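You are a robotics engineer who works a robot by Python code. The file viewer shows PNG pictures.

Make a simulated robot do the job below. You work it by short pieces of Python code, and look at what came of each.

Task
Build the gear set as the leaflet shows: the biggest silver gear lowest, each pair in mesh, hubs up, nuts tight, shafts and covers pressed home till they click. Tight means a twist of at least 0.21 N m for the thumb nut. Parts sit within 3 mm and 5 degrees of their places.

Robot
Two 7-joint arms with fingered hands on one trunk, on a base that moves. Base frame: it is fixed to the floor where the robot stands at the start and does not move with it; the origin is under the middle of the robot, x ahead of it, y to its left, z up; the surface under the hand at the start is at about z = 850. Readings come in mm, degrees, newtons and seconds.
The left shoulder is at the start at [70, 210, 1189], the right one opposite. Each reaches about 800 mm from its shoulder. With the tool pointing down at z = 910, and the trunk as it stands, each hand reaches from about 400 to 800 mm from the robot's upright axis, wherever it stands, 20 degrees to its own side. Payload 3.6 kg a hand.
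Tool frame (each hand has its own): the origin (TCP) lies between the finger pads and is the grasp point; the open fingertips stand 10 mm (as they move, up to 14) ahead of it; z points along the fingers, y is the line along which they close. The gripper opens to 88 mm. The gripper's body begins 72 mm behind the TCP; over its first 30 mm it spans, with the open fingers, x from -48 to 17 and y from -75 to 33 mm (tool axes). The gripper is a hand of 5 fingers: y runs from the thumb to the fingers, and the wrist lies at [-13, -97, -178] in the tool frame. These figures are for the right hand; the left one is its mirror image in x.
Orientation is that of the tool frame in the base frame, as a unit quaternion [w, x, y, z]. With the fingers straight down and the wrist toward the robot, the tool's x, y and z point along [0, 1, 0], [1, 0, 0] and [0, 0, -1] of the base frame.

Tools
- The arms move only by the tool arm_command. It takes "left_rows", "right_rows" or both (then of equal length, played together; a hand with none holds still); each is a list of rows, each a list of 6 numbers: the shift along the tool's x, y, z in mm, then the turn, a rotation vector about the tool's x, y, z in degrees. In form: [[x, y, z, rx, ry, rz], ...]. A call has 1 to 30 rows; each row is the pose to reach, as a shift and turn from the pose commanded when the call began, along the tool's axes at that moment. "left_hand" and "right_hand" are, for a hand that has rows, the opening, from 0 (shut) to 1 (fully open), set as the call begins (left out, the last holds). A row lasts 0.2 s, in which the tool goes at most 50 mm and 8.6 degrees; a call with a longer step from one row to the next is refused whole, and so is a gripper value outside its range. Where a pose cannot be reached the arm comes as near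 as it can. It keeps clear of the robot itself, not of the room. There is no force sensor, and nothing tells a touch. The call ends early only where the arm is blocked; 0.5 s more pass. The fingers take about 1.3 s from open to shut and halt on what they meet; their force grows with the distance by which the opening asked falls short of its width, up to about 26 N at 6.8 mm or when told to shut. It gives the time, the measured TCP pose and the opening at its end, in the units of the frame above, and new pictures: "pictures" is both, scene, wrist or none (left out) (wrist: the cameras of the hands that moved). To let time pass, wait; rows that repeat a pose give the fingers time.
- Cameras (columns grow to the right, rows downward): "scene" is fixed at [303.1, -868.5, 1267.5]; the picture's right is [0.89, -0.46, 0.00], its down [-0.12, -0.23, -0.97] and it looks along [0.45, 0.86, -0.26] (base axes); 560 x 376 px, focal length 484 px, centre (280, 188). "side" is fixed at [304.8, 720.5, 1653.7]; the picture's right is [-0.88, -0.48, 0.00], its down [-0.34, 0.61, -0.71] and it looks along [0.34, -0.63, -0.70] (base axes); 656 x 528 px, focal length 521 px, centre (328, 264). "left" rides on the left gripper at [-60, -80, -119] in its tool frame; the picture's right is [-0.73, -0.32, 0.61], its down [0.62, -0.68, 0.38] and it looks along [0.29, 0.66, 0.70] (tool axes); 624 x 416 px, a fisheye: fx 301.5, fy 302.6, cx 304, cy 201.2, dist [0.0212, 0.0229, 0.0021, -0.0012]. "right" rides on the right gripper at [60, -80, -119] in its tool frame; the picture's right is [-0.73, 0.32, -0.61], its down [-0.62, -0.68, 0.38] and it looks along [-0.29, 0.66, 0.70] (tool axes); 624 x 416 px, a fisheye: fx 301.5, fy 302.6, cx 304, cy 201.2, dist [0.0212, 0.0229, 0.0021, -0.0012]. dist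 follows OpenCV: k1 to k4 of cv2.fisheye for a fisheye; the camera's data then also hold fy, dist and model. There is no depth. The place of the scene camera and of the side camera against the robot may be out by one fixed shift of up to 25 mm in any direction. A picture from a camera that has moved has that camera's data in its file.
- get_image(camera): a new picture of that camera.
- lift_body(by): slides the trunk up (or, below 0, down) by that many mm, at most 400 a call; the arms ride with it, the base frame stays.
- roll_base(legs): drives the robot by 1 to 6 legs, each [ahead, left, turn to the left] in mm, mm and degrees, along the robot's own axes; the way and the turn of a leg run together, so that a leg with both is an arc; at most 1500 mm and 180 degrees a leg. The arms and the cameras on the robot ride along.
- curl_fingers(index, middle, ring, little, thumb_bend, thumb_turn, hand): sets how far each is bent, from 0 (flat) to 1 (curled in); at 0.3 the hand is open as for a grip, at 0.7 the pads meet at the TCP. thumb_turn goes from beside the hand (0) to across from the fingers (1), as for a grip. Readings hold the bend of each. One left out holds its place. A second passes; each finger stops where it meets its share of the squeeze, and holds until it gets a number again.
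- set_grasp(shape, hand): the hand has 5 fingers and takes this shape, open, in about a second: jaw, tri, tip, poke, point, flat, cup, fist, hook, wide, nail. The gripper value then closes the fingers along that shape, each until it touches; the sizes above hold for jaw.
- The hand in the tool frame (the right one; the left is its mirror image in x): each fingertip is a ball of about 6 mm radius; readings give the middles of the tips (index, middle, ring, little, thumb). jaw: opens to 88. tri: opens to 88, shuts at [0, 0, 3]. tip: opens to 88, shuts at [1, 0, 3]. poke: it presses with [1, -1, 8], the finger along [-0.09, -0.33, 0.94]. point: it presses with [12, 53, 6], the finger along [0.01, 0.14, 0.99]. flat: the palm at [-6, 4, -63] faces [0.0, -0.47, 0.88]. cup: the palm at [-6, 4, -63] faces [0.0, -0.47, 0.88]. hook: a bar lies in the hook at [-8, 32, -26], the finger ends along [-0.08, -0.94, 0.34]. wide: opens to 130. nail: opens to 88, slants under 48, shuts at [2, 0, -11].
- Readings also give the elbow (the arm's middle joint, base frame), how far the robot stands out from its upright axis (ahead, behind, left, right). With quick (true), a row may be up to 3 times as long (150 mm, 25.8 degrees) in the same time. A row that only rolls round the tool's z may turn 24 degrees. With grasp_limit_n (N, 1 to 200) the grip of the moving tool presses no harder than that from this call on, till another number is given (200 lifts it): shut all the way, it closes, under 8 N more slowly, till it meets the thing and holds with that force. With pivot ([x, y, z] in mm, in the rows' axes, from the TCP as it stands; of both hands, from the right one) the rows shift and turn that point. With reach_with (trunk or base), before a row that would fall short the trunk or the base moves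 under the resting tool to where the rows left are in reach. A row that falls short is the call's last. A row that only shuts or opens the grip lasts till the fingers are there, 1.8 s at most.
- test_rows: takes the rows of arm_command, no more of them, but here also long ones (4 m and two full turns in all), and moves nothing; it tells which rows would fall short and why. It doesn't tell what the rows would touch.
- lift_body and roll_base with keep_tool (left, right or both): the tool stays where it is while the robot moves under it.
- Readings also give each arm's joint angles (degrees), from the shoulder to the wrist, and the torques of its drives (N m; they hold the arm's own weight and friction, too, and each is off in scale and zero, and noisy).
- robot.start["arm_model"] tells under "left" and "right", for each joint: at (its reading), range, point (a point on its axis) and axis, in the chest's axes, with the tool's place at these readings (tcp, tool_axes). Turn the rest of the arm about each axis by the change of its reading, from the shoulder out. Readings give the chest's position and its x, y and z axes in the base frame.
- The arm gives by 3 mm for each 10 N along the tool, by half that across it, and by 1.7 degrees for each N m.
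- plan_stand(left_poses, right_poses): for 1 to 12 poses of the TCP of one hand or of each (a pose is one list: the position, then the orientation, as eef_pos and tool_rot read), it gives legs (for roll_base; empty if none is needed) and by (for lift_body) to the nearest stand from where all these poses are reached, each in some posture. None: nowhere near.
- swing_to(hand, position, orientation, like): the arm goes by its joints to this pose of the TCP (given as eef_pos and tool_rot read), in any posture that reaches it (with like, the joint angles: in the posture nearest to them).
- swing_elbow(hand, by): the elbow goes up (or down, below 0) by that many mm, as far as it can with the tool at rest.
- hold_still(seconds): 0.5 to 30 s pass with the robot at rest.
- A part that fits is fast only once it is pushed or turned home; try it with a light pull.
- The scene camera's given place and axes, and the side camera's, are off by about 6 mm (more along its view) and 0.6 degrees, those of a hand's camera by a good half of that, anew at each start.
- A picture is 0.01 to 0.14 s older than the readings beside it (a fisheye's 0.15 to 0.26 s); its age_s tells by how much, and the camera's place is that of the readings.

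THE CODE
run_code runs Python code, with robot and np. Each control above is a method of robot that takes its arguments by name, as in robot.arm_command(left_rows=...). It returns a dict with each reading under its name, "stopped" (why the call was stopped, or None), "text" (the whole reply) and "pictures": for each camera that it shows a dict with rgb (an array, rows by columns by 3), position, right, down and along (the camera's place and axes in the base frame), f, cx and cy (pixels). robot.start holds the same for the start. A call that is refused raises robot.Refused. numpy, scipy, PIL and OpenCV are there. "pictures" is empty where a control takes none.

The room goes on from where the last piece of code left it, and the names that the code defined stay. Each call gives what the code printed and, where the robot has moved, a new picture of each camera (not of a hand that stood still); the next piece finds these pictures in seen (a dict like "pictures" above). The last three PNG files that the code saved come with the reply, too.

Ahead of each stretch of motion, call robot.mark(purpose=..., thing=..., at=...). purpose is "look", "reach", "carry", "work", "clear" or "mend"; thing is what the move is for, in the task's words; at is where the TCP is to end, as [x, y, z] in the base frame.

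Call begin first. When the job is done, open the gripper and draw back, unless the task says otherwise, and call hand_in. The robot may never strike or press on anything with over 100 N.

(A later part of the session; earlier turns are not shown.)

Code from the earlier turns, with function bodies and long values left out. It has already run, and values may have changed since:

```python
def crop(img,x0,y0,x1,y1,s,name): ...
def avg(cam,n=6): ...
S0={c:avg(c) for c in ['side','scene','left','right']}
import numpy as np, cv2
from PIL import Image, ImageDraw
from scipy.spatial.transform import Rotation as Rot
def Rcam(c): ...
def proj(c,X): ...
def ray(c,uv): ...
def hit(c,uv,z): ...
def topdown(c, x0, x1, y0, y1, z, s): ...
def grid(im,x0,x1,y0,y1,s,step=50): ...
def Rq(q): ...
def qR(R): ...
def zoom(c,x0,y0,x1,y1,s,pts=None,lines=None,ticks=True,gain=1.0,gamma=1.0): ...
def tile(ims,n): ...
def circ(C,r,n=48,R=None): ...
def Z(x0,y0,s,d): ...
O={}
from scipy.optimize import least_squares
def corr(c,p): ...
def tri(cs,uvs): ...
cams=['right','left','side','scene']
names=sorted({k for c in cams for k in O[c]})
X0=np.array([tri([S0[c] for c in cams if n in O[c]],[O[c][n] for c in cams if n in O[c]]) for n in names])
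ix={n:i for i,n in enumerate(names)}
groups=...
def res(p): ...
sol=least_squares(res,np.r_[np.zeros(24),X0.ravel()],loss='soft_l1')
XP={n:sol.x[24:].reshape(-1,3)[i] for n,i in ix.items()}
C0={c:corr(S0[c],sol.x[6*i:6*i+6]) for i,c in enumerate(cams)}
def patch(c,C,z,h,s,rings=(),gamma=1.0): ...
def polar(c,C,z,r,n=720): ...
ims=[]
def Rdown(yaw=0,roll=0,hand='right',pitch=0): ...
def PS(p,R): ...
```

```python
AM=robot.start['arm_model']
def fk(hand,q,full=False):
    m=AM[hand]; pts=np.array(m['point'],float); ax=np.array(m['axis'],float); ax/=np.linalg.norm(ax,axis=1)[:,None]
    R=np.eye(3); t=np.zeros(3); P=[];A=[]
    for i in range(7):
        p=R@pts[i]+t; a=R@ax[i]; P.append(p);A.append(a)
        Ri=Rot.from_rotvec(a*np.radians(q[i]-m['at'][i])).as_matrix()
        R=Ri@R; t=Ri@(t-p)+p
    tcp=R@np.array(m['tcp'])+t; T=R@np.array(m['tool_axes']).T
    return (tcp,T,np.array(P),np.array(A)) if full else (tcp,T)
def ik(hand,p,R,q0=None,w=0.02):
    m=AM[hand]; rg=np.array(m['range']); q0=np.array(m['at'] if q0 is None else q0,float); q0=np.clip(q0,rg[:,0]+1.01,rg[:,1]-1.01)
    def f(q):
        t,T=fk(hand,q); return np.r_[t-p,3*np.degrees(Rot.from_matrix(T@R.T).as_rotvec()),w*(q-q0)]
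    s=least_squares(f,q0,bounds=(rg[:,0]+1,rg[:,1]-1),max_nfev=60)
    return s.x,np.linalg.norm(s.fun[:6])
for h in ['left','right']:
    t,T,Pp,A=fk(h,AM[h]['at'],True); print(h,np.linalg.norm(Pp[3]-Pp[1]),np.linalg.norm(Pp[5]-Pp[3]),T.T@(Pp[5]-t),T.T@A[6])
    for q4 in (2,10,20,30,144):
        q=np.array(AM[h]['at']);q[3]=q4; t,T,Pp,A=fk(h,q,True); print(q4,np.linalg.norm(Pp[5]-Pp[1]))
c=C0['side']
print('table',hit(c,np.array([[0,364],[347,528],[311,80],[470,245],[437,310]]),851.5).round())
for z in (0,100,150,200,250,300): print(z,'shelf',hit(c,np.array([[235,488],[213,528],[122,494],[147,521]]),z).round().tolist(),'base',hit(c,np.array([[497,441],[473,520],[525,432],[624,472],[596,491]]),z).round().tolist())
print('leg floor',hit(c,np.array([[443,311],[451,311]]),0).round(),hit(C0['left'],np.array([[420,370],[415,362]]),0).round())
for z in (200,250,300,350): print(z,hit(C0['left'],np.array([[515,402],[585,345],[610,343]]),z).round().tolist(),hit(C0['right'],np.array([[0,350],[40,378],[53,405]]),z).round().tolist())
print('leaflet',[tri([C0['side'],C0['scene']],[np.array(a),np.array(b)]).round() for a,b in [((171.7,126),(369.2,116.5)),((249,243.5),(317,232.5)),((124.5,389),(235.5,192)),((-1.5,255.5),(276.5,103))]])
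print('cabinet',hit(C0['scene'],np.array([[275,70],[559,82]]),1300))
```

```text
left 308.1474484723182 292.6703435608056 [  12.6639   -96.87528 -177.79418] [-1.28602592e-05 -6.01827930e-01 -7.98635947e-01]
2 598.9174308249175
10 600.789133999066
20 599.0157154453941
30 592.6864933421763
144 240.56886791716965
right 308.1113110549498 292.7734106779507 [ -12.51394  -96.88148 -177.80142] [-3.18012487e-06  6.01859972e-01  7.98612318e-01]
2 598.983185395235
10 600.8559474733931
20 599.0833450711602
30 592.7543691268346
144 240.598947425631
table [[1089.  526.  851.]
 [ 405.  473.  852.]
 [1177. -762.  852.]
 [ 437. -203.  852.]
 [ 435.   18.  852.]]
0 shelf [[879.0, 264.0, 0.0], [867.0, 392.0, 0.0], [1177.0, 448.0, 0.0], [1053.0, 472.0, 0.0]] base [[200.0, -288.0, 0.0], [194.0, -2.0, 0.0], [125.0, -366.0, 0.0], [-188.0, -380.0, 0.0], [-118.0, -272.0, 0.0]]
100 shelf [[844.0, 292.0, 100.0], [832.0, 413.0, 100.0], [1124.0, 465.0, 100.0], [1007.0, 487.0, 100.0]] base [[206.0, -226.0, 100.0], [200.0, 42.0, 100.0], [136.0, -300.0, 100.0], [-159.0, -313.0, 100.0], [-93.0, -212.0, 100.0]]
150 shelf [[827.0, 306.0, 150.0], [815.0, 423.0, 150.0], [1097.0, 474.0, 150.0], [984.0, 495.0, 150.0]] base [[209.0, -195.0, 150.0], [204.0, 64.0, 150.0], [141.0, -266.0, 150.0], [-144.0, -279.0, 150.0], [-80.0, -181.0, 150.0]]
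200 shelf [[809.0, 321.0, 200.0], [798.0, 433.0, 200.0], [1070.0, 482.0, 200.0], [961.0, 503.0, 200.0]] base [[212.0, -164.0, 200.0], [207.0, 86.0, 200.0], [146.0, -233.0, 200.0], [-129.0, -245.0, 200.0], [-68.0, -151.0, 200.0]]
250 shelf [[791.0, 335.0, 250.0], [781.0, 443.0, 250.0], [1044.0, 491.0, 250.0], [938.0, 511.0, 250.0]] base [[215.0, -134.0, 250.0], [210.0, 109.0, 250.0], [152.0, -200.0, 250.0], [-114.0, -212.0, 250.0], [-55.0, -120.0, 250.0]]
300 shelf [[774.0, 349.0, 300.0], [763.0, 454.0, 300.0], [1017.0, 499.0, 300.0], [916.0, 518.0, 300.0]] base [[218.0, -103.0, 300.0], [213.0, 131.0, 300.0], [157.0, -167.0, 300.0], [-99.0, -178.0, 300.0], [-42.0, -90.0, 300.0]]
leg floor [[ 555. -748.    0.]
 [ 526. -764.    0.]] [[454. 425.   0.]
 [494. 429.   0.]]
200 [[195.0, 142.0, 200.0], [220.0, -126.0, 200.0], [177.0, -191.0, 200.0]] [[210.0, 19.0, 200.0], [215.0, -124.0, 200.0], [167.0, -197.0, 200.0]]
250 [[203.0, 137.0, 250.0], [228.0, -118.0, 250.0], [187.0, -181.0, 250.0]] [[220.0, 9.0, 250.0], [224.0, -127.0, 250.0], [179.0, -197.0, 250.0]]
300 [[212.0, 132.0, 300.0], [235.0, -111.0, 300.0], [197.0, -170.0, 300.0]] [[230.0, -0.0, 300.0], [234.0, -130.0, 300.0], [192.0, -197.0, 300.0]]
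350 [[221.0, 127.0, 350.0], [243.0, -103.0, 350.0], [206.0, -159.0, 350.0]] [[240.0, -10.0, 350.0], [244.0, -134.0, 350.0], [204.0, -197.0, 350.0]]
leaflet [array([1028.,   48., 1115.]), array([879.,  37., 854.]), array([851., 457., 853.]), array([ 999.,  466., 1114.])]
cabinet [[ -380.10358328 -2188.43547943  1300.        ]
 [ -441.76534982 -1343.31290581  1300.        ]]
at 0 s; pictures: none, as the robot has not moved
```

```python
import time
def line_from(planes):
    (n1,p1),(n2,p2)=planes; d=np.cross(n1,n2); d/=np.linalg.norm(d)
    A=np.array([n1,n2,[0,1,0]]); return np.linalg.solve(A,[n1@p1,n2@p2,-150]),d
def pl(c,a,b):
    n=np.cross(ray(c,np.array(a,float)),ray(c,np.array(b,float))); return n/np.linalg.norm(n),c['position']
print('cabinet edge',line_from([pl(C0['scene'],(275,69),(559,80)),pl(C0['side'],(0,147),(222,17))]))
def margin(hand,p,R,stand):
    # best joint margin over elbow swivels
    pc=np.array(p,float)-np.array([stand[0]+3,stand[1],1189+stand[2]])
    q,e=ik(hand,pc,R,w=0.005)
    t,T,Pp,A=fk(hand,q,True)
    return e,np.linalg.norm(Pp[5]-Pp[1]),q
tests={'shA':('right',[919,-117,965],0),'shB':('right',[937,-184,965],0),'shBup':('right',[937,-184,1030],0),'hI':('right',[638,-122,1010],0),'hIup':('right',[638,-122,1080],0),'hO':('right',[642,-192,965],0),
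'S4':('right',[983,-312,868],0),'bridge':('right',[819,-300,870],4),'bea2':('right',[928,-25,860],10),'B4':('right',[815,-16,868],15),
'ring1':('left',[665,47,857],0),'ring2':('left',[661,437,857],15),'B1':('left',[616,158,868],0),'S1':('left',[760,178,868],0),'B2':('left',[578,44,868],0),'S2':('left',[541,276,868],0),'B3':('left',[522,410,868],20),'S3':('left',[771,368,868],15),
'LhI':('left',[638,-122,1040],-15),'LhO':('left',[642,-192,1040],-15),'LhOlow':('left',[642,-192,950],-15),'bea1':('left',[485,28,860],0),'nut2':('left',[732,463,862],20),'cov1':('right',[510,-138,860],0),'cov2':('left',[539,132,860],0)}
for stand in [(200,-80,40)]:
    print(stand)
    for k,(h,p,yaw) in tests.items():
        t0=time.time()
        e,d,q=margin(h,p,Rdown(yaw),stand)
        r=robot.plan_stand(**{h+'_poses':[PS(np.array(p)-np.array(stand),Rdown(yaw))]})
        print(k,round(e,1),round(d),q.round(),r['legs'],r['by'],round(time.time()-t0,1))
```

```text
cabinet edge (array([1118.81297253, -150.        , 1211.82701379]), array([-6.86305427e-02,  9.97642078e-01, -3.64162141e-04]))
(200, -80, 40)
shA 0.0 581 [  84.    3.  -99.   40. -114.   52. -131.] [[150.0, 0.0, 0.0]] 0.0 0.4
shB 0.0 584 [  84.    9.  -97.   38. -110.   49. -141.] [[150.0, 0.0, 0.0]] 0.0 0.4
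shBup 0.0 578 [  90.   11.  -96.   43. -108.   55. -141.] [[150.0, 0.0, 0.0]] 0.0 0.4
hI 0.0 315 [ 105.   28. -113.  128. -127.   78.  -72.] [] 0.0 0.4
hIup 0.0 314 [ 112.   30. -106.  128. -115.   80.  -78.] [] 0.0 0.3
hO 0.0 301 [  85.   45. -104.  131. -142.   80.  -85.] [] 0.0 0.4
S4 34.0 601 [  72.    8.  -96.   12.  -92.   28. -171.] [[150.0, 0.0, 0.0]] -100.0 0.3
bridge 0.0 489 [  75.   43. -101.   82. -132.   42. -122.] [] -100.0 0.3
bea2 32.1 601 [  69.  -16.  -85.   11. -126.   32. -148.] [[150.0, 75.0, 0.0]] 0.0 0.6
B4 0.0 544 [  75.    3. -103.   61. -132.   49. -116.] [[75.0, 0.0, 0.0]] 0.0 0.4
ring1 0.0 363 [  82.   40. -120.  117.   25.  -65.  103.] [] 0.0 0.4
ring2 0.0 459 [  92.   83. -129.   92.   49.  -23.   57.] [] 0.0 0.3
B1 0.0 312 [  84.   65. -125.  129.   17.  -57.   95.] [] 0.0 0.5
S1 0.0 438 [  86.   52. -119.   98.   39.  -41.   78.] [] 0.0 0.4
B2 0.0 289 [  81.   42. -124.  134.   18.  -78.  112.] [] 0.0 0.4
S2 0.0 298 [  94.   98. -137.  132.   16.  -39.   71.] [] 0.0 0.5
B3 0.0 353 [  96.  112. -132.  119.   31.  -34.   61.] [] 0.0 0.5
S3 0.0 497 [  88.   63. -123.   79.   56.  -29.   61.] [] -100.0 0.5
LhI 0.0 352 [ 106.   17. -107.  120.   59.  -72.   96.] [] 0.0 0.3
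LhO 0.0 401 [ 105.    4. -106.  107.   62.  -72.   97.] [] 0.0 0.4
LhOlow 0.0 414 [  94.    2. -112.  104.   49.  -70.  101.] [] 0.0 0.5
bea1 19.4 247 [  93.   23. -146.  143.   18.  -80.  141.] [] 0.0 0.3
nut2 0.0 517 [  87.   70. -125.   73.   69.  -22.   46.] [[0.0, 75.0, 0.0]] 0.0 0.3
cov1 3.0 278 [  98.    0. -146.  136. -150.   80.  -23.] [] 0.0 0.3
cov2 0.0 258 [  77.   65. -129.  140.    4.  -69.  104.] [] 0.0 0.5
at 0 s; pictures: scene, side
```

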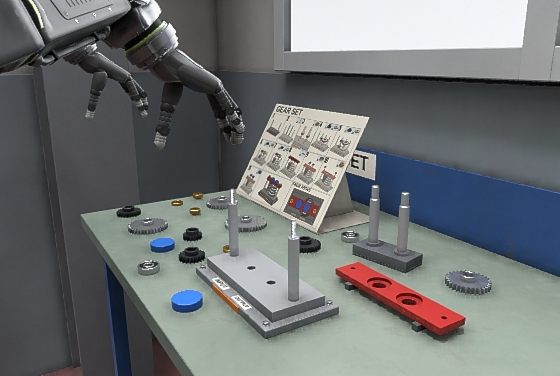

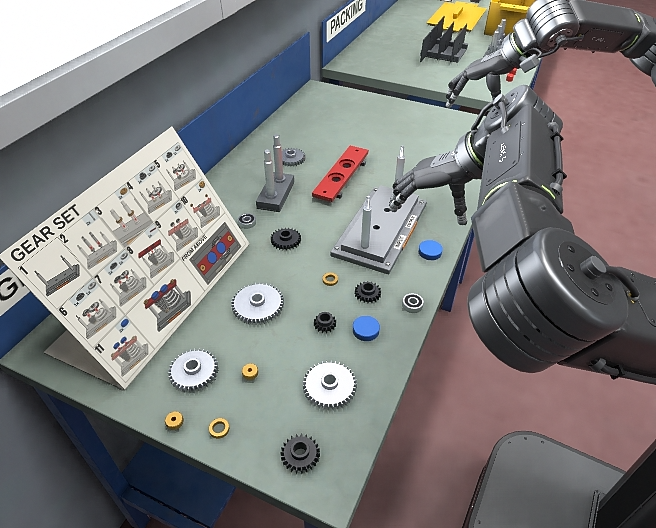

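```python
st=robot.start
def pose(r,h): return np.array(r[h+'_eef_pos'],float),Rq(r[h+'_tool_rot'])
def rel(p0,R0,p,R):
    return [float(x) for x in np.r_[R0.T@(np.array(p,float)-p0),np.degrees(Rot.from_matrix(R0.T@R).as_rotvec())]]
p0,R0=pose(st,'right')
for tgt in ([700,-104,925],[720,-104,925],[737,-104,925],[750,-104,925],[700,-232,868],[720,-232,868],[740,-232,868],[410,-42,970],[390,-112,925],[370,-112,925],[370,-40,1030]):
    r=robot.test_rows(right_rows=[rel(p0,R0,tgt,Rdown())]); print(tgt,round(margin('right',tgt,Rdown(),(0,0,0))[1]),r['text'])
```

```text
[700, -104, 925] 548 every row is in reach
right fingertips at the last pose, as now bent (base frame): [[748.0, -99.0, 924.0], [749.0, -113.0, 923.0], [749.0, -127.0, 926.0], [747.0, -140.0, 942.0], [649.0, -104.0, 925.0]]
[720, -104, 925] 568 every row is in reach
right fingertips at the last pose, as now bent (base frame): [[768.0, -99.0, 924.0], [769.0, -113.0, 923.0], [769.0, -127.0, 926.0], [767.0, -140.0, 942.0], [669.0, -104.0, 925.0]]
[737, -104, 925] 584 every row is in reach
right fingertips at the last pose, as now bent (base frame): [[785.0, -99.0, 924.0], [786.0, -113.0, 923.0], [786.0, -127.0, 926.0], [784.0, -140.0, 942.0], [686.0, -104.0, 925.0]]
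[750, -104, 925] 597 every row is in reach
right fingertips at the last pose, as now bent (base frame): [[798.0, -99.0, 924.0], [799.0, -113.0, 923.0], [799.0, -127.0, 926.0], [797.0, -140.0, 942.0], [699.0, -104.0, 925.0]]
[700, -232, 868] 553 every row is in reach
right fingertips at the last pose, as now bent (base frame): [[748.0, -227.0, 867.0], [749.0, -241.0, 866.0], [749.0, -255.0, 869.0], [747.0, -268.0, 885.0], [649.0, -232.0, 868.0]]
[720, -232, 868] 573 every row is in reach
right fingertips at the last pose, as now bent (base frame): [[768.0, -227.0, 867.0], [769.0, -241.0, 866.0], [769.0, -255.0, 870.0], [767.0, -268.0, 886.0], [669.0, -232.0, 868.0]]
[740, -232, 868] 592 every row is in reach
right fingertips at the last pose, as now bent (base frame): [[788.0, -227.0, 867.0], [789.0, -241.0, 866.0], [789.0, -255.0, 870.0], [787.0, -268.0, 886.0], [689.0, -232.0, 868.0]]
[410, -42, 970] 291 every row is in reach
right fingertips at the last pose, as now bent (base frame): [[458.0, -37.0, 968.0], [459.0, -51.0, 967.0], [459.0, -65.0, 970.0], [457.0, -78.0, 986.0], [359.0, -42.0, 969.0]]
[390, -112, 925] 254 every row is in reach
right fingertips at the last pose, as now bent (base frame): [[438.0, -107.0, 923.0], [439.0, -121.0, 922.0], [439.0, -135.0, 925.0], [437.0, -148.0, 941.0], [339.0, -112.0, 924.0]]
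[370, -112, 925] 245 right hand would fall short: row 1 (row 1: joint 4 at its end (1 is at the shoulder); short by 61.0 mm and 0.0 degrees; the last pose is in reach with the trunk moved by 50.0 mm; with reach_with the robot looks for a place from which the rows are in reach)
right fingertips at the last pose, as now bent (base frame): [[418.0, -107.0, 923.0], [419.0, -121.0, 922.0], [419.0, -135.0, 925.0], [417.0, -148.0, 941.0], [319.0, -112.0, 924.0]]
[370, -40, 1030] 257 every row is in reach
right fingertips at the last pose, as now bent (base frame): [[417.0, -35.0, 1028.0], [418.0, -49.0, 1027.0], [418.0, -63.0, 1030.0], [416.0, -76.0, 1046.0], [318.0, -40.0, 1029.0]]
at 0 s; pictures: scene, side
```

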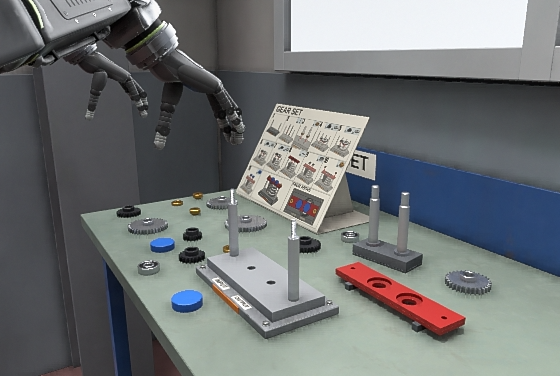

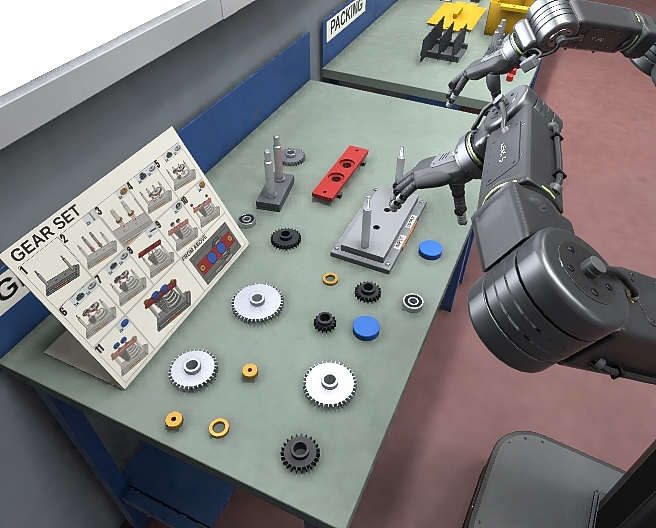

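```python
lib2 = r'''
from scipy.spatial.transform import Slerp
LOG=[]; PICS=[]; CMD={}; LAST={}
def note_r(r,tag=''):
    global LAST
    if 'right_eef_pos' in r: LAST=r
    LOG.append((tag,{k:v for k,v in r.items() if k not in('pictures','text')},{h:(CMD[h][0].copy(),CMD[h][1].copy()) for h in CMD}))
    return r
def sync(h=None):
    for k in ([h] if h else ['left','right']): CMD[k]=pose(LAST,k)
def ypr(R):
    # yaw of the closing line, and tilt of tool z (base x,y components, degrees)
    return np.array([np.degrees(np.arctan2(R[1,1],R[0,1])),np.degrees(np.arcsin(R[0,2])),np.degrees(np.arcsin(R[1,2]))])
def show(h,r=None):
    r=r or LAST; p,R=pose(r,h)
    s=f"{h} t={r['time']} pos {p.round(1)} ypr {ypr(R).round(2)} gap {r[h+'_finger_gap']}"
    if h in CMD: s+=f" | meas-cmd {(p-CMD[h][0]).round(1)} rot {np.degrees(Rot.from_matrix(R@CMD[h][1].T).as_rotvec()).round(2)}"
    print(s); print('   q',r[h+'_joint angles'],'tq',r[h+'_joint torques'],'stopped',r['stopped'])
def mkpath(p0,R0,wps,v=45,w=8,blend=35,acc=18,vend=None):
    P=[np.array(p0,float)]+[np.array(a[0],float) for a in wps]; Rs=[R0]
    for a in wps: Rs.append(Rs[-1] if len(a)<2 or a[1] is None else a[1])
    L=[max(np.linalg.norm(P[i+1]-P[i]),np.degrees(Rot.from_matrix(Rs[i].T@Rs[i+1]).magnitude())*v/w,1e-6) for i in range(len(P)-1)]
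    S=np.r_[0,np.cumsum(L)]; sl=Slerp(S,Rot.from_matrix(np.array(Rs))); P=np.array(P)
    lin=lambda s:np.array([np.interp(s,S,P[:,k]) for k in range(3)])
    def at(s):
        for i in range(1,len(P)-1):
            b=min(blend,L[i-1]*.5,L[i]*.5)
            if abs(s-S[i])<b:
                t=(s-S[i]+b)/(2*b); return (1-t)**2*lin(S[i]-b)+2*t*(1-t)*P[i]+t*t*lin(S[i]+b)
        return lin(s)
    a0=min(acc,v); e0=a0 if vend is None else vend
    for n in range(1,200):
        st=np.array([min(v,a0*(i+1),e0+a0*(n-1-i)) for i in range(n)],float)
        if st.sum()>=S[-1]: break
    ss=np.minimum(np.cumsum(st)*S[-1]/st.sum(),S[-1])
    return [(at(s),sl(s).as_matrix()) for s in ss]
def play(paths,hands=None,tag='',test=True,**kw):
    n=max(len(p) for p in paths.values()); r=None
    paths={h:p+[p[-1]]*(n-len(p)) for h,p in paths.items()}
    for i0 in range(0,n,30):
        a={h+'_rows':[rel(*CMD[h],*q) for q in p[i0:i0+30]] for h,p in paths.items()}
        if test:
            t=robot.test_rows(**a)['text']
            if not t.startswith('every row'): print('NOT RUN:',t); return None
        if hands and i0==0:
            for h,o in hands.items(): a[h+'_hand']=float(o)
        r=robot.arm_command(**a,**kw)
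        for h,p in paths.items(): CMD[h]=p[min(i0+29,n-1)]
        note_r(r,tag)
        if r['stopped']: print('STOPPED',r['stopped']); break
    for h in paths: show(h)
    return r
def go(h,wps,o=None,tag='',v=45,w=8,blend=35,acc=18,vend=None,hold=0,**kw):
    p=mkpath(*CMD[h],wps,v,w,blend,acc,vend); p+= [p[-1]]*hold
    return play({h:p},None if o is None else {h:o},tag,**kw)
def grip(h,o,tag='',n=1,**kw):
    return play({h:[CMD[h]]*n},{h:o},tag,test=False,**kw)
def snap(cam,n=3,tag=''):
    d=avg(cam,n); d['cam']=cam; d['tag']=tag; d['r']={k:v for k,v in LAST.items() if k not in('pictures','text')}
    PICS.append(d); d['id']=len(PICS)-1; return d
def mark(purpose,thing,at): robot.mark(purpose=purpose,thing=thing,at=[float(round(x,1)) for x in at])
'''
open('lib2.py','w').write(lib2); exec(lib2)
note_r(robot.start,'start'); sync()
for c in cams:
    d=dict(S0[c]); d.update(cam=c,tag='start',r={k:v for k,v in LAST.items() if k not in('pictures','text')},id=len(PICS),obs=dict(O[c])); PICS.append(d)
mark('reach','shaft',[720,-292,1229])
r=note_r(robot.roll_base(legs=[[215,-40,0]]),'roll'); print(r['text'])
r=note_r(robot.lift_body(by=80),'lift'); print(r['text'])
sync()
```

```text
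time: 2.3
left_eef_pos: [676.4, 56.2, 1150.4]
left_tool_rot: [-0.003, 0.708, 0.706, -0.001]
left_finger_gap: 87.5
left_shape: jaw
left_bend: [0.3, 0.3, 0.3, 0.3, 0.3, 0.97]
left_fingertips: [[-5.4, 48.5, 1.8], [8.3, 50.0, 3.2], [22.9, 49.7, -0.1], [36.3, 47.7, -15.7], [-0.4, -49.9, 1.9]]
left_joint angles: [124.8, 41.1, -100.4, 122.0, 82.2, -81.0, 81.7]
left_joint torques: [10.58, -1.72, 6.02, -1.56, -0.42, -0.05, 0.04]
left_elbow: [490.2, 346.9, 1327.2]
right_eef_pos: [717.2, -293.4, 1149.9]
right_tool_rot: [-0.003, 0.708, 0.706, -0.001]
right_finger_gap: 87.5
right_shape: jaw
right_bend: [0.3, 0.3, 0.3, 0.3, 0.3, 0.97]
right_fingertips: [[5.1, 49.2, 3.0], [-8.7, 49.3, 2.8], [-22.9, 50.9, 0.5], [-36.0, 47.7, -15.3], [-0.2, -50.2, 0.4]]
right_joint angles: [112.8, 64.2, -90.3, 115.8, -101.3, 80.9, -127.6]
right_joint torques: [10.25, -1.97, 6.16, -1.29, -0.3, -0.22, 0.06]
right_elbow: [426.9, -514.6, 1252.5]
trunk travel left (down, up): [-725.0, 215.0]
robot x, y, heading: [211.3, -39.5, 0.1]
stands out: [571.0, 267.0, 455.0, 540.0]
chest position: [216.1, -40.3, 1189.4]
chest axes: [[1.0, -0.0024, -0.0037], [0.0024, 1.0, 0.0007], [0.0037, -0.0008, 1.0]]
time: 3.8
left_eef_pos: [676.7, 55.9, 1229.5]
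left_tool_rot: [-0.002, 0.708, 0.706, -0.001]
left_finger_gap: 87.5
left_shape: jaw
left_bend: [0.3, 0.3, 0.3, 0.3, 0.3, 0.97]
left_fingertips: [[-5.4, 48.5, 1.8], [8.3, 50.0, 3.2], [22.9, 49.7, -0.1], [36.3, 47.7, -15.7], [-0.4, -49.9, 1.9]]
left_joint angles: [124.6, 41.1, -100.4, 122.1, 82.0, -81.0, 81.8]
left_joint torques: [9.4, -2.16, 5.52, -2.08, -0.55, 0.02, 0.0]
left_elbow: [490.8, 347.8, 1407.7]
right_eef_pos: [716.7, -292.6, 1229.3]
right_tool_rot: [-0.002, 0.708, 0.706, 0.0]
right_finger_gap: 87.5
right_shape: jaw
right_bend: [0.3, 0.3, 0.3, 0.3, 0.3, 0.97]
right_fingertips: [[5.1, 49.2, 3.0], [-8.7, 49.3, 2.8], [-22.9, 50.9, 0.5], [-36.0, 47.7, -15.3], [-0.2, -50.2, 0.4]]
right_joint angles: [112.6, 64.3, -90.3, 115.9, -101.5, 80.7, -127.5]
right_joint torques: [9.47, -2.3, 5.66, -1.48, -0.36, -0.28, 0.0]
right_elbow: [426.2, -516.9, 1330.9]
trunk travel left (down, up): [-805.0, 135.0]
robot x, y, heading: [211.2, -39.5, 0.1]
stands out: [569.0, 267.0, 456.0, 540.0]
chest position: [214.0, -39.8, 1269.1]
chest axes: [[1.0, -0.0025, -0.0022], [0.0025, 1.0, 0.0005], [0.0022, -0.0005, 1.0]]
at 4 s; pictures: scene, right, left, side
```

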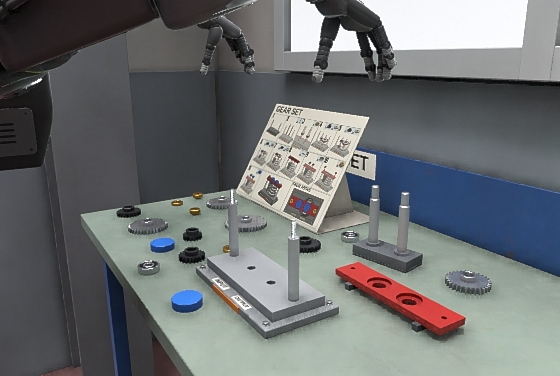

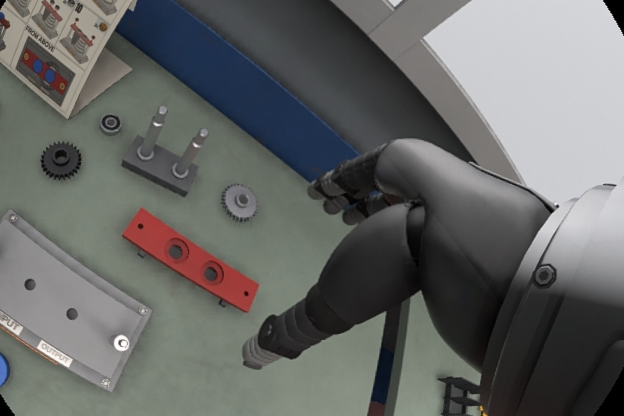

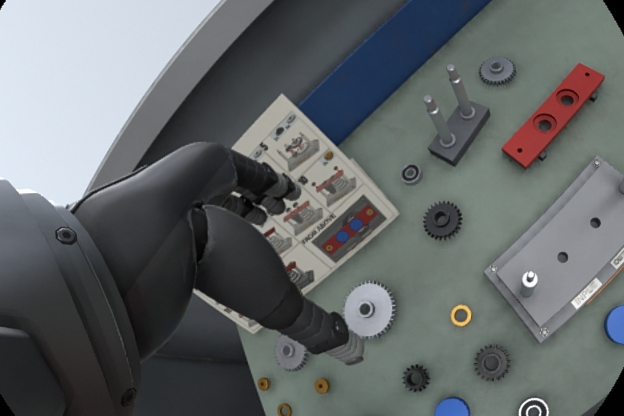

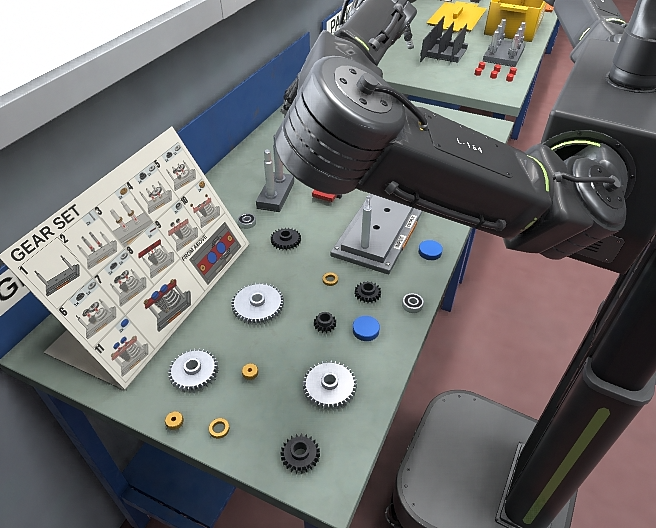

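```python
lib3 = r'''
from scipy.ndimage import gaussian_filter1d, map_coordinates
from scipy.optimize import least_squares
def chan(c,mode):
    a=c['rgb'].astype(np.float32)
    if mode=='g': return a.mean(2)
    if mode=='blue': return a[...,2]-a[...,0]
    if mode=='B': return a[...,2]
    if mode=='red': return a[...,0]-a[...,1]
    if mode=='R': return a[...,0]
    if mode=='brass': return a[...,0]-a[...,2]
    if mode=='green': return (a[...,1]-.5*a[...,0]-.5*a[...,2])
    if mode=='log': return 60*np.log(a.mean(2)+10)
def samp(img,uv): return map_coordinates(img,[uv[...,1],uv[...,0]],order=3,mode='nearest',prefilter=False) if False else cv2.remap(img,uv[...,0].astype(np.float32).reshape(uv.shape[0],-1),uv[...,1].astype(np.float32).reshape(uv.shape[0],-1),cv2.INTER_CUBIC).reshape(uv.shape[:-1])
def edges(c,P,T,pol,mode='g',rng=2.5,thr=3):
    """P: 3D points, T: 3D outward directions; search along the picture normal; returns edge pixels, normals, strength"""
    img=chan(c,mode); u=proj(c,P)
    t=proj(c,P+T[1]*.05)-u; n=np.stack([t[:,1],-t[:,0]],-1); n/=np.linalg.norm(n,axis=1)[:,None]+1e-12
    o=proj(c,P+T[0]*.05)-u; n*=np.sign((n*o).sum(1))[:,None]
    s=np.arange(-rng-.75,rng+.76,.125); prof=samp(img,u[:,None,:]+n[:,None,:]*s[None,:,None])
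    g=gaussian_filter1d(prof,4,axis=1,order=1)*8; g=np.abs(g) if pol==0 else g*pol
    gi=g[:,6:-6]; k=gi.argmax(1); st=gi.max(1); ok=(k>0)&(k<gi.shape[1]-1)&(st>thr)
    H,W=img.shape; ok&=(u[:,0]>2)&(u[:,0]<W-3)&(u[:,1]>2)&(u[:,1]<H-3)
    return u+n*s[6:-6][k][:,None],n,st*ok
def fitcirc(c,C,r,pol,mode='g',rng=2.5,R=None,ang=None,fixr=False,it=3,thr=3,n=60):
    """circle in the plane through C; pol +1: brighter outside. returns centre, radius, rms, share"""
    C=np.array(C,float); R=np.eye(3) if R is None else R
    a=np.linspace(0,2*np.pi,n,endpoint=False) if ang is None else np.radians(ang)
    D=np.stack([np.cos(a),np.sin(a),0*a],-1)@R.T; Tg=np.stack([-np.sin(a),np.cos(a),0*a],-1)@R.T
    for i in range(it):
        e,nn,st=edges(c,C+r*D,(D,Tg),pol,mode,rng if i==0 else min(rng,1.5),thr); ok=st>0
        if ok.sum()<6: return None
        w=np.minimum(st/np.median(st[ok]),1)**.5
        f=lambda p:(((proj(c,C+R[:,0]*p[0]+R[:,1]*p[1]+(r+(0 if fixr else p[2]))*D)-e)*nn).sum(1)*w)[ok]
        s=least_squares(lambda p:np.r_[f(p),p*1e-3],np.zeros(3),loss='cauchy',f_scale=.3)
        C=C+R[:,0]*s.x[0]+R[:,1]*s.x[1]; r=r+(0 if fixr else s.x[2])
    rs=s.fun[:-3]; inl=np.abs(rs)<.5
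    return dict(C=C,r=r,uv=proj(c,C),rms=np.sqrt((rs[inl]**2).mean()) if inl.any() else 9,share=inl.sum()/len(a),e=e[ok],n=nn[ok])
def mount(c,p):
    c=dict(c); R=Rcam(c); c['position']=np.asarray(c['position'])+R@p[:3]
    R=R@Rot.from_rotvec(np.radians(p[3:6])).as_matrix(); c['right'],c['down'],c['along']=R.T
    return c
'''
open('lib3.py','w').write(lib3); exec(lib3)
MNT={}
for i,c in enumerate(cams):
    R=Rcam(S0[c]); MNT[c]=np.r_[R.T@sol.x[6*i:6*i+3],R.T@sol.x[6*i+3:6*i+6]]
def cam(d): 
    c=mount(d,MNT[d['cam']])
    return corr(c,d['dp']) if 'dp' in d else c
a=snap('right',4,'stand'); b=snap('left',4,'stand')
for d in [PICS[0],PICS[1],a,b]:
    p,R=pose(d['r'],d['cam']); print(d['cam'],(R.T@(d['position']-p)).round(2),Rot.from_matrix(R.T@Rcam(d)).as_rotvec(degrees=True).round(2))
FEAT={'hI':(7.7,1,'g'),'hO':(7.7,1,'g'),'ring1':(10,1,'brass'),'ring2':(10,1,'brass'),'brL':(4.5,1,'R'),'brR':(4.5,1,'R'),'boL':(11,1,'R'),'boR':(11,1,'R'),
 'cov1':(25.7,-1,'B'),'cov2':(25.7,-1,'B'),'nut1':(4,1,'R'),'nut2':(4,1,'R'),'bea1':(17.5,1,'g'),'bea2':(17.5,1,'g'),
 **{k:(10,1,'log') for k in ['S1','S2','S3','S4','B1','B2','B3','B4']}}
def auto(d,keys=None,rng=3,view=True,s=7):
    c=cam(d); ims=[]; out={}
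    for k in keys or FEAT:
        if k not in XP: continue
        r,pol,mode=FEAT[k]; u=proj(c,XP[k]); H,W=c['rgb'].shape[:2]
        if not(5<u[0]<W-5 and 5<u[1]<H-5): continue
        f=fitcirc(c,XP[k],r,pol,mode,rng)
        if f is None: continue
        good=f['share']>.55 and abs(f['r']-r)<1.2
        print(k,'d',(f['C']-XP[k]).round(1)[:2],'r',round(f['r'],2),'rms',round(f['rms'],2),'share',round(f['share'],2),'' if good else 'BAD')
        if good: out[k]=f['uv']
        h=max(14,int(np.ptp(proj(c,circ(f['C'],f['r'])),axis=0).max()*.7))
        im=zoom(c,int(u[0])-h,int(u[1])-h,int(u[0])+h,int(u[1])+h,100/h,lines=[proj(c,circ(f['C'],f['r']))],ticks=False,gamma=.7); ImageDraw.Draw(im).text((2,2),k+('' if good else ' BAD'),fill=(255,255,0)); ims.append(im)
    return out,(tile(ims,8) if ims else None)
oa,im=auto(a); im.save('a.png'); ob,im=auto(b); im.save('b.png')
```

```text
right [  59.34  -80.34 -118.51] [-39.44  45.71 136.  ]
left [ -61.08  -78.87 -119.3 ] [ -39.32  -45.6  -136.04]
right [  59.11  -79.6  -119.11] [-39.51  45.68 135.97]
left [ -59.96  -80.74 -119.64] [ -39.47  -45.67 -136.18]
hI d [-0.  -0.2] r 7.86 rms 0.1 share 1.0 
hO d [ 0.1 -0.5] r 8.02 rms 0.1 share 1.0 
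brL d [ 1.3 -0.6] r 4.24 rms 0.09 share 1.0 
brR d [ 1.9 -1.7] r 3.97 rms 0.08 share 1.0 
boL d [ 1.3 -1. ] r 11.96 rms 0.13 share 1.0 
boR d [ 1.7 -1.6] r 12.12 rms 0.14 share 1.0 
bea2 d [2.7 0.4] r 17.36 rms 0.15 share 1.0 
S4 d [ 3.1 -1.6] r 9.96 rms 0.18 share 1.0 
B4 d [1.1 0. ] r 10.03 rms 0.14 share 0.78 
hI d [-1.8  0.4] r 7.8 rms 0.08 share 1.0 
hO d [-1.7 -0. ] r 7.75 rms 0.1 share 1.0 
ring1 d [-1.8  1.2] r 10.03 rms 0.09 share 1.0 
ring2 d [-1.3  1.9] r 8.21 rms 0.14 share 0.7 BAD
brL d [-0.9  0.3] r 4.11 rms 0.12 share 1.0 
brR d [-0.7  0.4] r 4.05 rms 0.05 share 1.0 
boL d [-1.1  0.1] r 11.69 rms 0.14 share 0.97 
boR d [-1.1  0. ] r 11.66 rms 0.12 share 1.0 
nut1 d [-1.6  4. ] r 3.85 rms 0.13 share 1.0 
nut2 d [-1.2  4.7] r 3.52 rms 0.1 share 1.0 
bea1 d [-2.6  1.4] r 17.71 rms 0.1 share 0.52 BAD
bea2 d [0.2 0.7] r 16.95 rms 0.15 share 1.0 
S1 d [-1.1  2. ] r 9.7 rms 0.08 share 1.0 
S3 d [-1.4  2.4] r 9.65 rms 0.14 share 1.0 
S4 d [-0.9  0.1] r 9.63 rms 0.17 share 1.0 
B1 d [-1.8  1.3] r 10.61 rms 0.15 share 0.75 
B2 d [-1.9  1.4] r 10.9 rms 0.12 share 1.0 
B4 d [-1.4  0.7] r 10.26 rms 0.23 share 0.7
at 4 s; pictures: a.png, b.png
```

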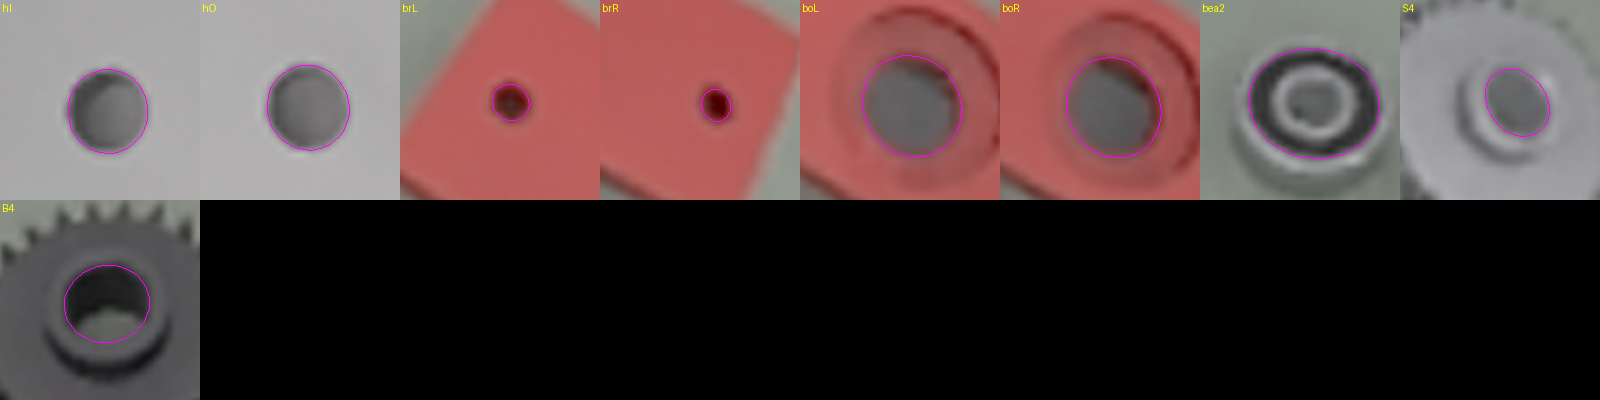

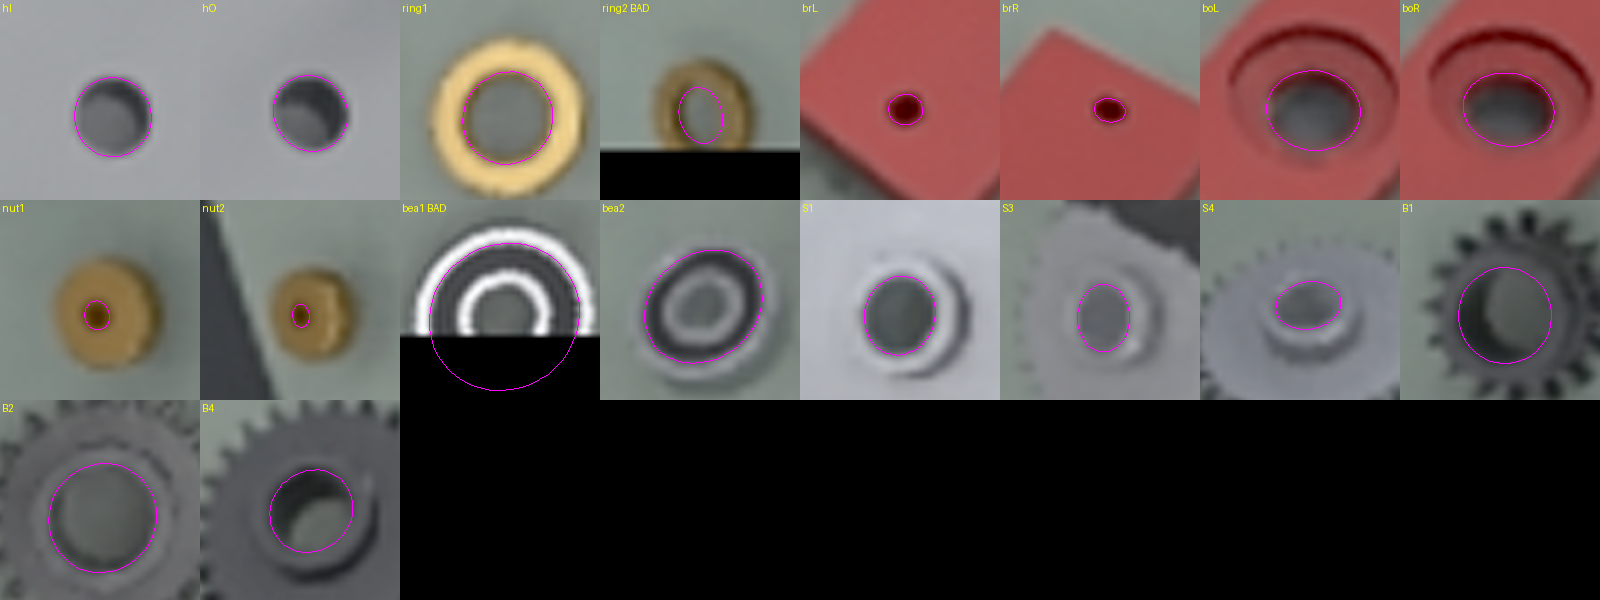

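```python
lib4 = r'''
from scipy.sparse import lil_matrix
def nominal():
    N={}
    for h in ('left','right'):
        ts=[];rs=[]
        for d in PICS:
            if d['cam']==h:
                p,R=pose(d['r'],h); ts.append(R.T@(d['position']-p)); rs.append(R.T@Rcam(d))
        t=np.mean(ts,0); t0=np.array([60 if h=='right' else -60,-80,-119.]); n=len(ts)
        N[h]=((t*n+t0*5)/(n+5),Rot.from_matrix(np.array(rs)).mean().as_matrix())
    return N
def rv(v): return Rot.from_rotvec(np.radians(v)).as_matrix()
def tcp_read(d):
    p,R=pose(d['r'],d['cam']); t,M=NOM[d['cam']]; R2=Rcam(d)@M.T
    Rm=R@rv(.5*Rot.from_matrix(R.T@R2).as_rotvec(degrees=True))
    return .5*(p+d['position']-Rm@t),Rm
def tcp_of(d,dp=None):
    p,R=d['tr'] if 'tr' in d else tcp_read(d); dp=d.get('dp',np.zeros(6)) if dp is None else dp
    t=NOM[d['cam']][0]; R2=rv(dp[3:])@R
    return p+dp[:3],R2
def cam(d,m=None,dp=None):
    m=MNT[d['cam']] if m is None else m
    if d['cam'] in('side','scene'): return mount(d,m)
    p,R=tcp_of(d,dp); t,M=NOM[d['cam']]; c=dict(d); c['position']=p+R@t; c['right'],c['down'],c['along']=(R@M).T
    return mount(c,m)
EXTRA=[]
def BA(verbose=True):
    global NOM
    NOM=nominal()
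    ds=[d for d in PICS if d.get('obs')]; hd=[d for d in ds if d['cam'] in('left','right')]
    for d in hd: d['tr']=tcp_read(d)
    names=sorted({k for d in ds for k in d['obs']}); ix={n:i for i,n in enumerate(names)}
    o1=24; o2=24+6*len(hd); pi={d['id']:o1+6*i for i,d in enumerate(hd)}
    x0=np.r_[np.concatenate([MNT[c] for c in cams]),np.concatenate([d.get('dp',np.zeros(6)) for d in hd]),np.concatenate([XP[n] for n in names])]
    blocks=[]
    pt=lambda n:list(range(o2+3*ix[n],o2+3*ix[n]+3))
    for d in ds:
        ci=6*cams.index(d['cam']); ks=list(d['obs']); uv=np.array([d['obs'][k] for k in ks]); I=np.array([pt(k) for k in ks]); j=pi.get(d['id'])
        sg=np.array([d.get('sig',{}).get(k,.3) for k in ks])[:,None]
        def f(x,d=d,ci=ci,uv=uv,I=I,j=j,sg=sg): return ((proj(cam(d,x[ci:ci+6],None if j is None else x[j:j+6]),x[I])-uv)/sg).ravel()
        dep=[list(range(ci,ci+6))+([] if j is None else list(range(j,j+6)))+list(I[k//2]) for k in range(2*len(ks))]
        blocks.append((f,dep))
        if j is not None: blocks.append((lambda x,j=j:x[j:j+6]/np.array([.35]*3+[.07]*3),[[j+k] for k in range(6)]))
    for i,c in enumerate(cams):
        s=np.array([2.5]*3+[.3]*3) if i<2 else np.array([15.]*3+[.6]*3)
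        blocks.append((lambda x,i=i,s=s:x[6*i:6*i+6]/s,[[6*i+k] for k in range(6)]))
    for g in groups:
        I=[pt(k)[2] for k in g if k in ix]
        if len(I)>1: blocks.append((lambda x,I=I:(x[I]-x[I].mean())/.08,[I]*len(I)))
    for a,b in VERT:
        if a in ix and b in ix: blocks.append((lambda x,A=pt(a)[:2],B=pt(b)[:2]:(x[A]-x[B])/.1,[pt(a)+pt(b)]*2))
    for a,b,L in DIST: blocks.append((lambda x,A=pt(a),B=pt(b),L=L:np.array([(np.linalg.norm(x[A]-x[B])-L)/.1]),[pt(a)+pt(b)]))
    for h,fn,n in EXTRA:
        ci=6*cams.index(h); blocks.append((lambda x,ci=ci,fn=fn:fn(x[ci:ci+6]),[list(range(ci,ci+6))]*n))
    deps=[r for f,dp in blocks for r in dp]; Sp=lil_matrix((len(deps),len(x0)),dtype=int)
    for i,r in enumerate(deps): Sp[i,r]=1
    F=lambda x:np.concatenate([f(x) for f,_ in blocks])
    from scipy.optimize._numdiff import approx_derivative,group_columns
    gc=group_columns(Sp); x=x0.copy()
    for it in range(7):
        r=F(x); J=approx_derivative(F,x,method='2-point',abs_step=1e-4,sparsity=(Sp,gc)).toarray(); w=1/np.sqrt(1+(r/2.)**2)
        H=J.T@(J*w[:,None]); dx=np.linalg.solve(H+1e-6*np.eye(len(x)),-J.T@(w*r)); x+=dx
        if abs(dx).max()<.01: break
    sd=np.sqrt(np.diag(np.linalg.inv(H+1e-6*np.eye(len(x))))); r=F(x)
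    for i,c in enumerate(cams): MNT[c]=x[6*i:6*i+6].copy()
    for d in hd: d['dp']=x[pi[d['id']]:pi[d['id']]+6].copy()
    for n in names: XP[n]=x[pt(n)].copy()
    if verbose:
        print('BA rms',np.sqrt((r**2).mean()).round(2),len(r),it)
        for i,c in enumerate(cams[:2]): print(c,'mount shift (tool)',(NOM[c][1]@MNT[c][:3]).round(2),'rot',MNT[c][3:].round(2),'sd',sd[6*i:6*i+6].round(2))
        for d in hd[-3:]: print(d['id'],d['cam'],d['tag'],d['dp'].round(2))
        print('hI',XP['hI'].round(2),sd[pt('hI')].round(2),'hO',XP['hO'].round(2))
        for d in ds:
            for k,u in d['obs'].items():
                e=proj(cam(d),XP[k])-u
                if abs(e).max()>.8: print('  outlier',d['id'],d['cam'],k,e.round(1))
def addobs(d,o,sig=.15):
    d.setdefault('obs',{}).update(o); d.setdefault('sig',{}).update({k:sig for k in o})
'''
open('lib4.py','w').write(lib4); exec(lib4)
VERT=[('pLt','pLs'),('pRt','pRs')]; DIST=[]
NOM=nominal()
addobs(a,oa); addobs(b,ob)
BA()
import io,contextlib
def quiet(f,*a,**k):
    with contextlib.redirect_stdout(io.StringIO()): return f(*a,**k)
for d in PICS[:4]:
    o,im=quiet(auto,d,[k for k in FEAT if k in d['obs'] and not k.startswith('cov')],2); 
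    o={k:v for k,v in o.items() if np.abs(v-d['obs'][k]).max()<.7}
    print(d['cam'],{k:(v-d['obs'][k]).round(1).tolist() for k,v in o.items()}); addobs(d,o,.2)
BA()
print(XP['shB'],XP['shA'])
mark('reach','shaft',[XP['shB'][0],XP['shB'][1],954])
r=note_r(robot.set_grasp(shape='tri',hand='right'),'tri'); print(r['right_fingertips'],r['right_bend'],r['right_finger_gap'])
YAW=3.8
pr=mkpath(*CMD['right'],[([XP['shB'][0]-30,XP['shB'][1],1070],Rdown(YAW)),([XP['shB'][0],XP['shB'][1],1030],Rdown(YAW))])
pl_=mkpath(*CMD['left'],[([665,130,1060],Rdown(-30))])
r=play({'right':pr,'left':pl_},{'right':0.5},'to shB')
print(r['right_fingertips'],r['right_bend'],r['chest position'])
```

```text
BA rms 0.56 353 4
right mount shift (tool) [0.11 0.54 1.07] rot [0.12 0.18 0.09] sd [1.8  1.8  1.8  0.11 0.1  0.1 ]
left mount shift (tool) [-0.35 -0.37 -1.5 ] rot [ 0.14 -0.08 -0.01] sd [1.8 1.8 1.8 0.1 0.1 0.1]
1 left start [-0.13 -0.03  0.3   0.02  0.03 -0.04]
4 right stand [ 0.15  0.   -0.6  -0.01  0.04 -0.  ]
5 left stand [ 0.12  0.02 -0.26 -0.02 -0.04  0.04]
hI [ 638.15 -121.98  884.52] [1.91 1.85 2.03] hO [ 642.71 -191.92  884.52]
right {'hI': [0.1, 0.1], 'hO': [0.2, 0.0], 'ring1': [-0.1, 0.3], 'brL': [0.2, 0.3], 'boL': [0.1, 0.1], 'boR': [0.2, -0.1], 'bea2': [0.4, -0.1], 'S1': [-0.0, 0.1], 'S4': [0.4, 0.1], 'B1': [-0.1, 0.2], 'B2': [0.1, -0.1], 'B4': [0.2, 0.2]}
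left {'hI': [0.1, 0.2], 'hO': [-0.0, 0.1], 'ring1': [0.1, -0.2], 'brL': [0.0, 0.2], 'boL': [0.0, 0.4], 'boR': [0.1, 0.1], 'bea1': [-0.1, 0.1], 'bea2': [-0.2, -0.2], 'S1': [-0.0, 0.3], 'B1': [-0.1, -0.1], 'B2': [0.0, 0.5]}
side {'hI': [0.0, 0.1], 'hO': [-0.1, -0.0], 'ring1': [0.2, 0.2], 'ring2': [0.0, 0.2], 'brL': [0.1, 0.1], 'brR': [-0.0, 0.2], 'boL': [0.1, 0.1], 'boR': [0.0, -0.1], 'nut1': [0.1, 0.3], 'nut2': [-0.0, 0.1], 'bea1': [-0.1, 0.1], 'bea2': [-0.1, -0.0], 'S1': [0.1, 0.1], 'S2': [-0.1, 0.1], 'S3': [-0.0, 0.3], 'S4': [0.2, -0.0], 'B1': [0.0, 0.4], 'B3': [0.0, 0.3], 'B4': [-0.0, 0.1]}
scene {'hI': [0.1, 0.2], 'hO': [0.1, 0.0], 'brL': [0.1, 0.2], 'brR': [0.1, 0.1], 'boL': [0.1, 0.2], 'boR': [-0.0, 0.2], 'bea1': [-0.0, 0.1], 'bea2': [-0.0, 0.6], 'S3': [-0.4, 0.6], 'S4': [-0.3, 0.5], 'B1': [-0.0, 0.2], 'B2': [-0.4, 0.5], 'B3': [-0.1, 0.3], 'B4': [-0.2, 0.3]}
BA rms 0.57 353 3
right mount shift (tool) [0.03 0.66 1.09] rot [0.07 0.08 0.07] sd [1.79 1.8  1.8  0.1  0.09 0.09]
left mount shift (tool) [-0.27 -0.44 -1.56] rot [ 0.07 -0.03 -0.  ] sd [1.8  1.8  1.8  0.09 0.09 0.09]
1 left start [-0.15 -0.01  0.38  0.01  0.02 -0.05]
4 right stand [ 0.17  0.   -0.74 -0.01  0.05 -0.01]
5 left stand [ 0.14  0.01 -0.34 -0.01 -0.02  0.04]
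hI [ 637.35 -121.78  884.76] [1.88 1.83 2.01] hO [ 641.96 -191.65  884.76]
  outlier 2 side B2 [0.3 0.8]
[ 937.08212613 -184.23744022 1001.06371585] [ 918.7380727  -117.3034546  1001.09197703]
[[7.4, 48.5, 1.1], [-6.6, 50.6, 3.7], [-20.9, -5.5, -43.3], [-31.3, -8.2, -46.7], [-0.2, -50.2, 0.4]] [0.31, 0.3, 0.93, 0.92, 0.3, 0.97] 86.4
right t=8.3 pos [ 936.9 -185.6 1031.5] ypr [ 3.89  0.01 -0.16] gap 43.2 | meas-cmd [-0.2 -1.4  1.5] rot [-0.16 -0.01  0.09]
   q [88.8, 20.3, -101.6, 52.6, -105.9, 48.2, -141.9] tq [17.39, 0.95, 4.79, -0.69, -0.14, -0.37, 0.01] stopped None
left t=8.3 pos [ 663.6  131.4 1061.5] ypr [-30.     0.06  -0.1 ] gap 87.5 | meas-cmd [-1.4  1.4  1.5] rot [-0.1  -0.06  0.  ]
   q [105.9, 64.9, -114.5, 131.0, 61.3, -49.5, 47.5] tq [8.02, -3.04, 5.85, 0.8, -0.38, 0.23, 0.06] stopped None
[[6.8, 28.0, 3.4], [-7.4, 27.5, 2.6], [-21.3, -5.9, -46.5], [-31.4, -6.9, -52.1], [0.0, -28.6, 2.6]] [0.5, 0.5, 0.95, 0.96, 0.5, 1.0] [216.2, -39.9, 1272.1]
at 8 s; pictures: scene, right, left, side
```

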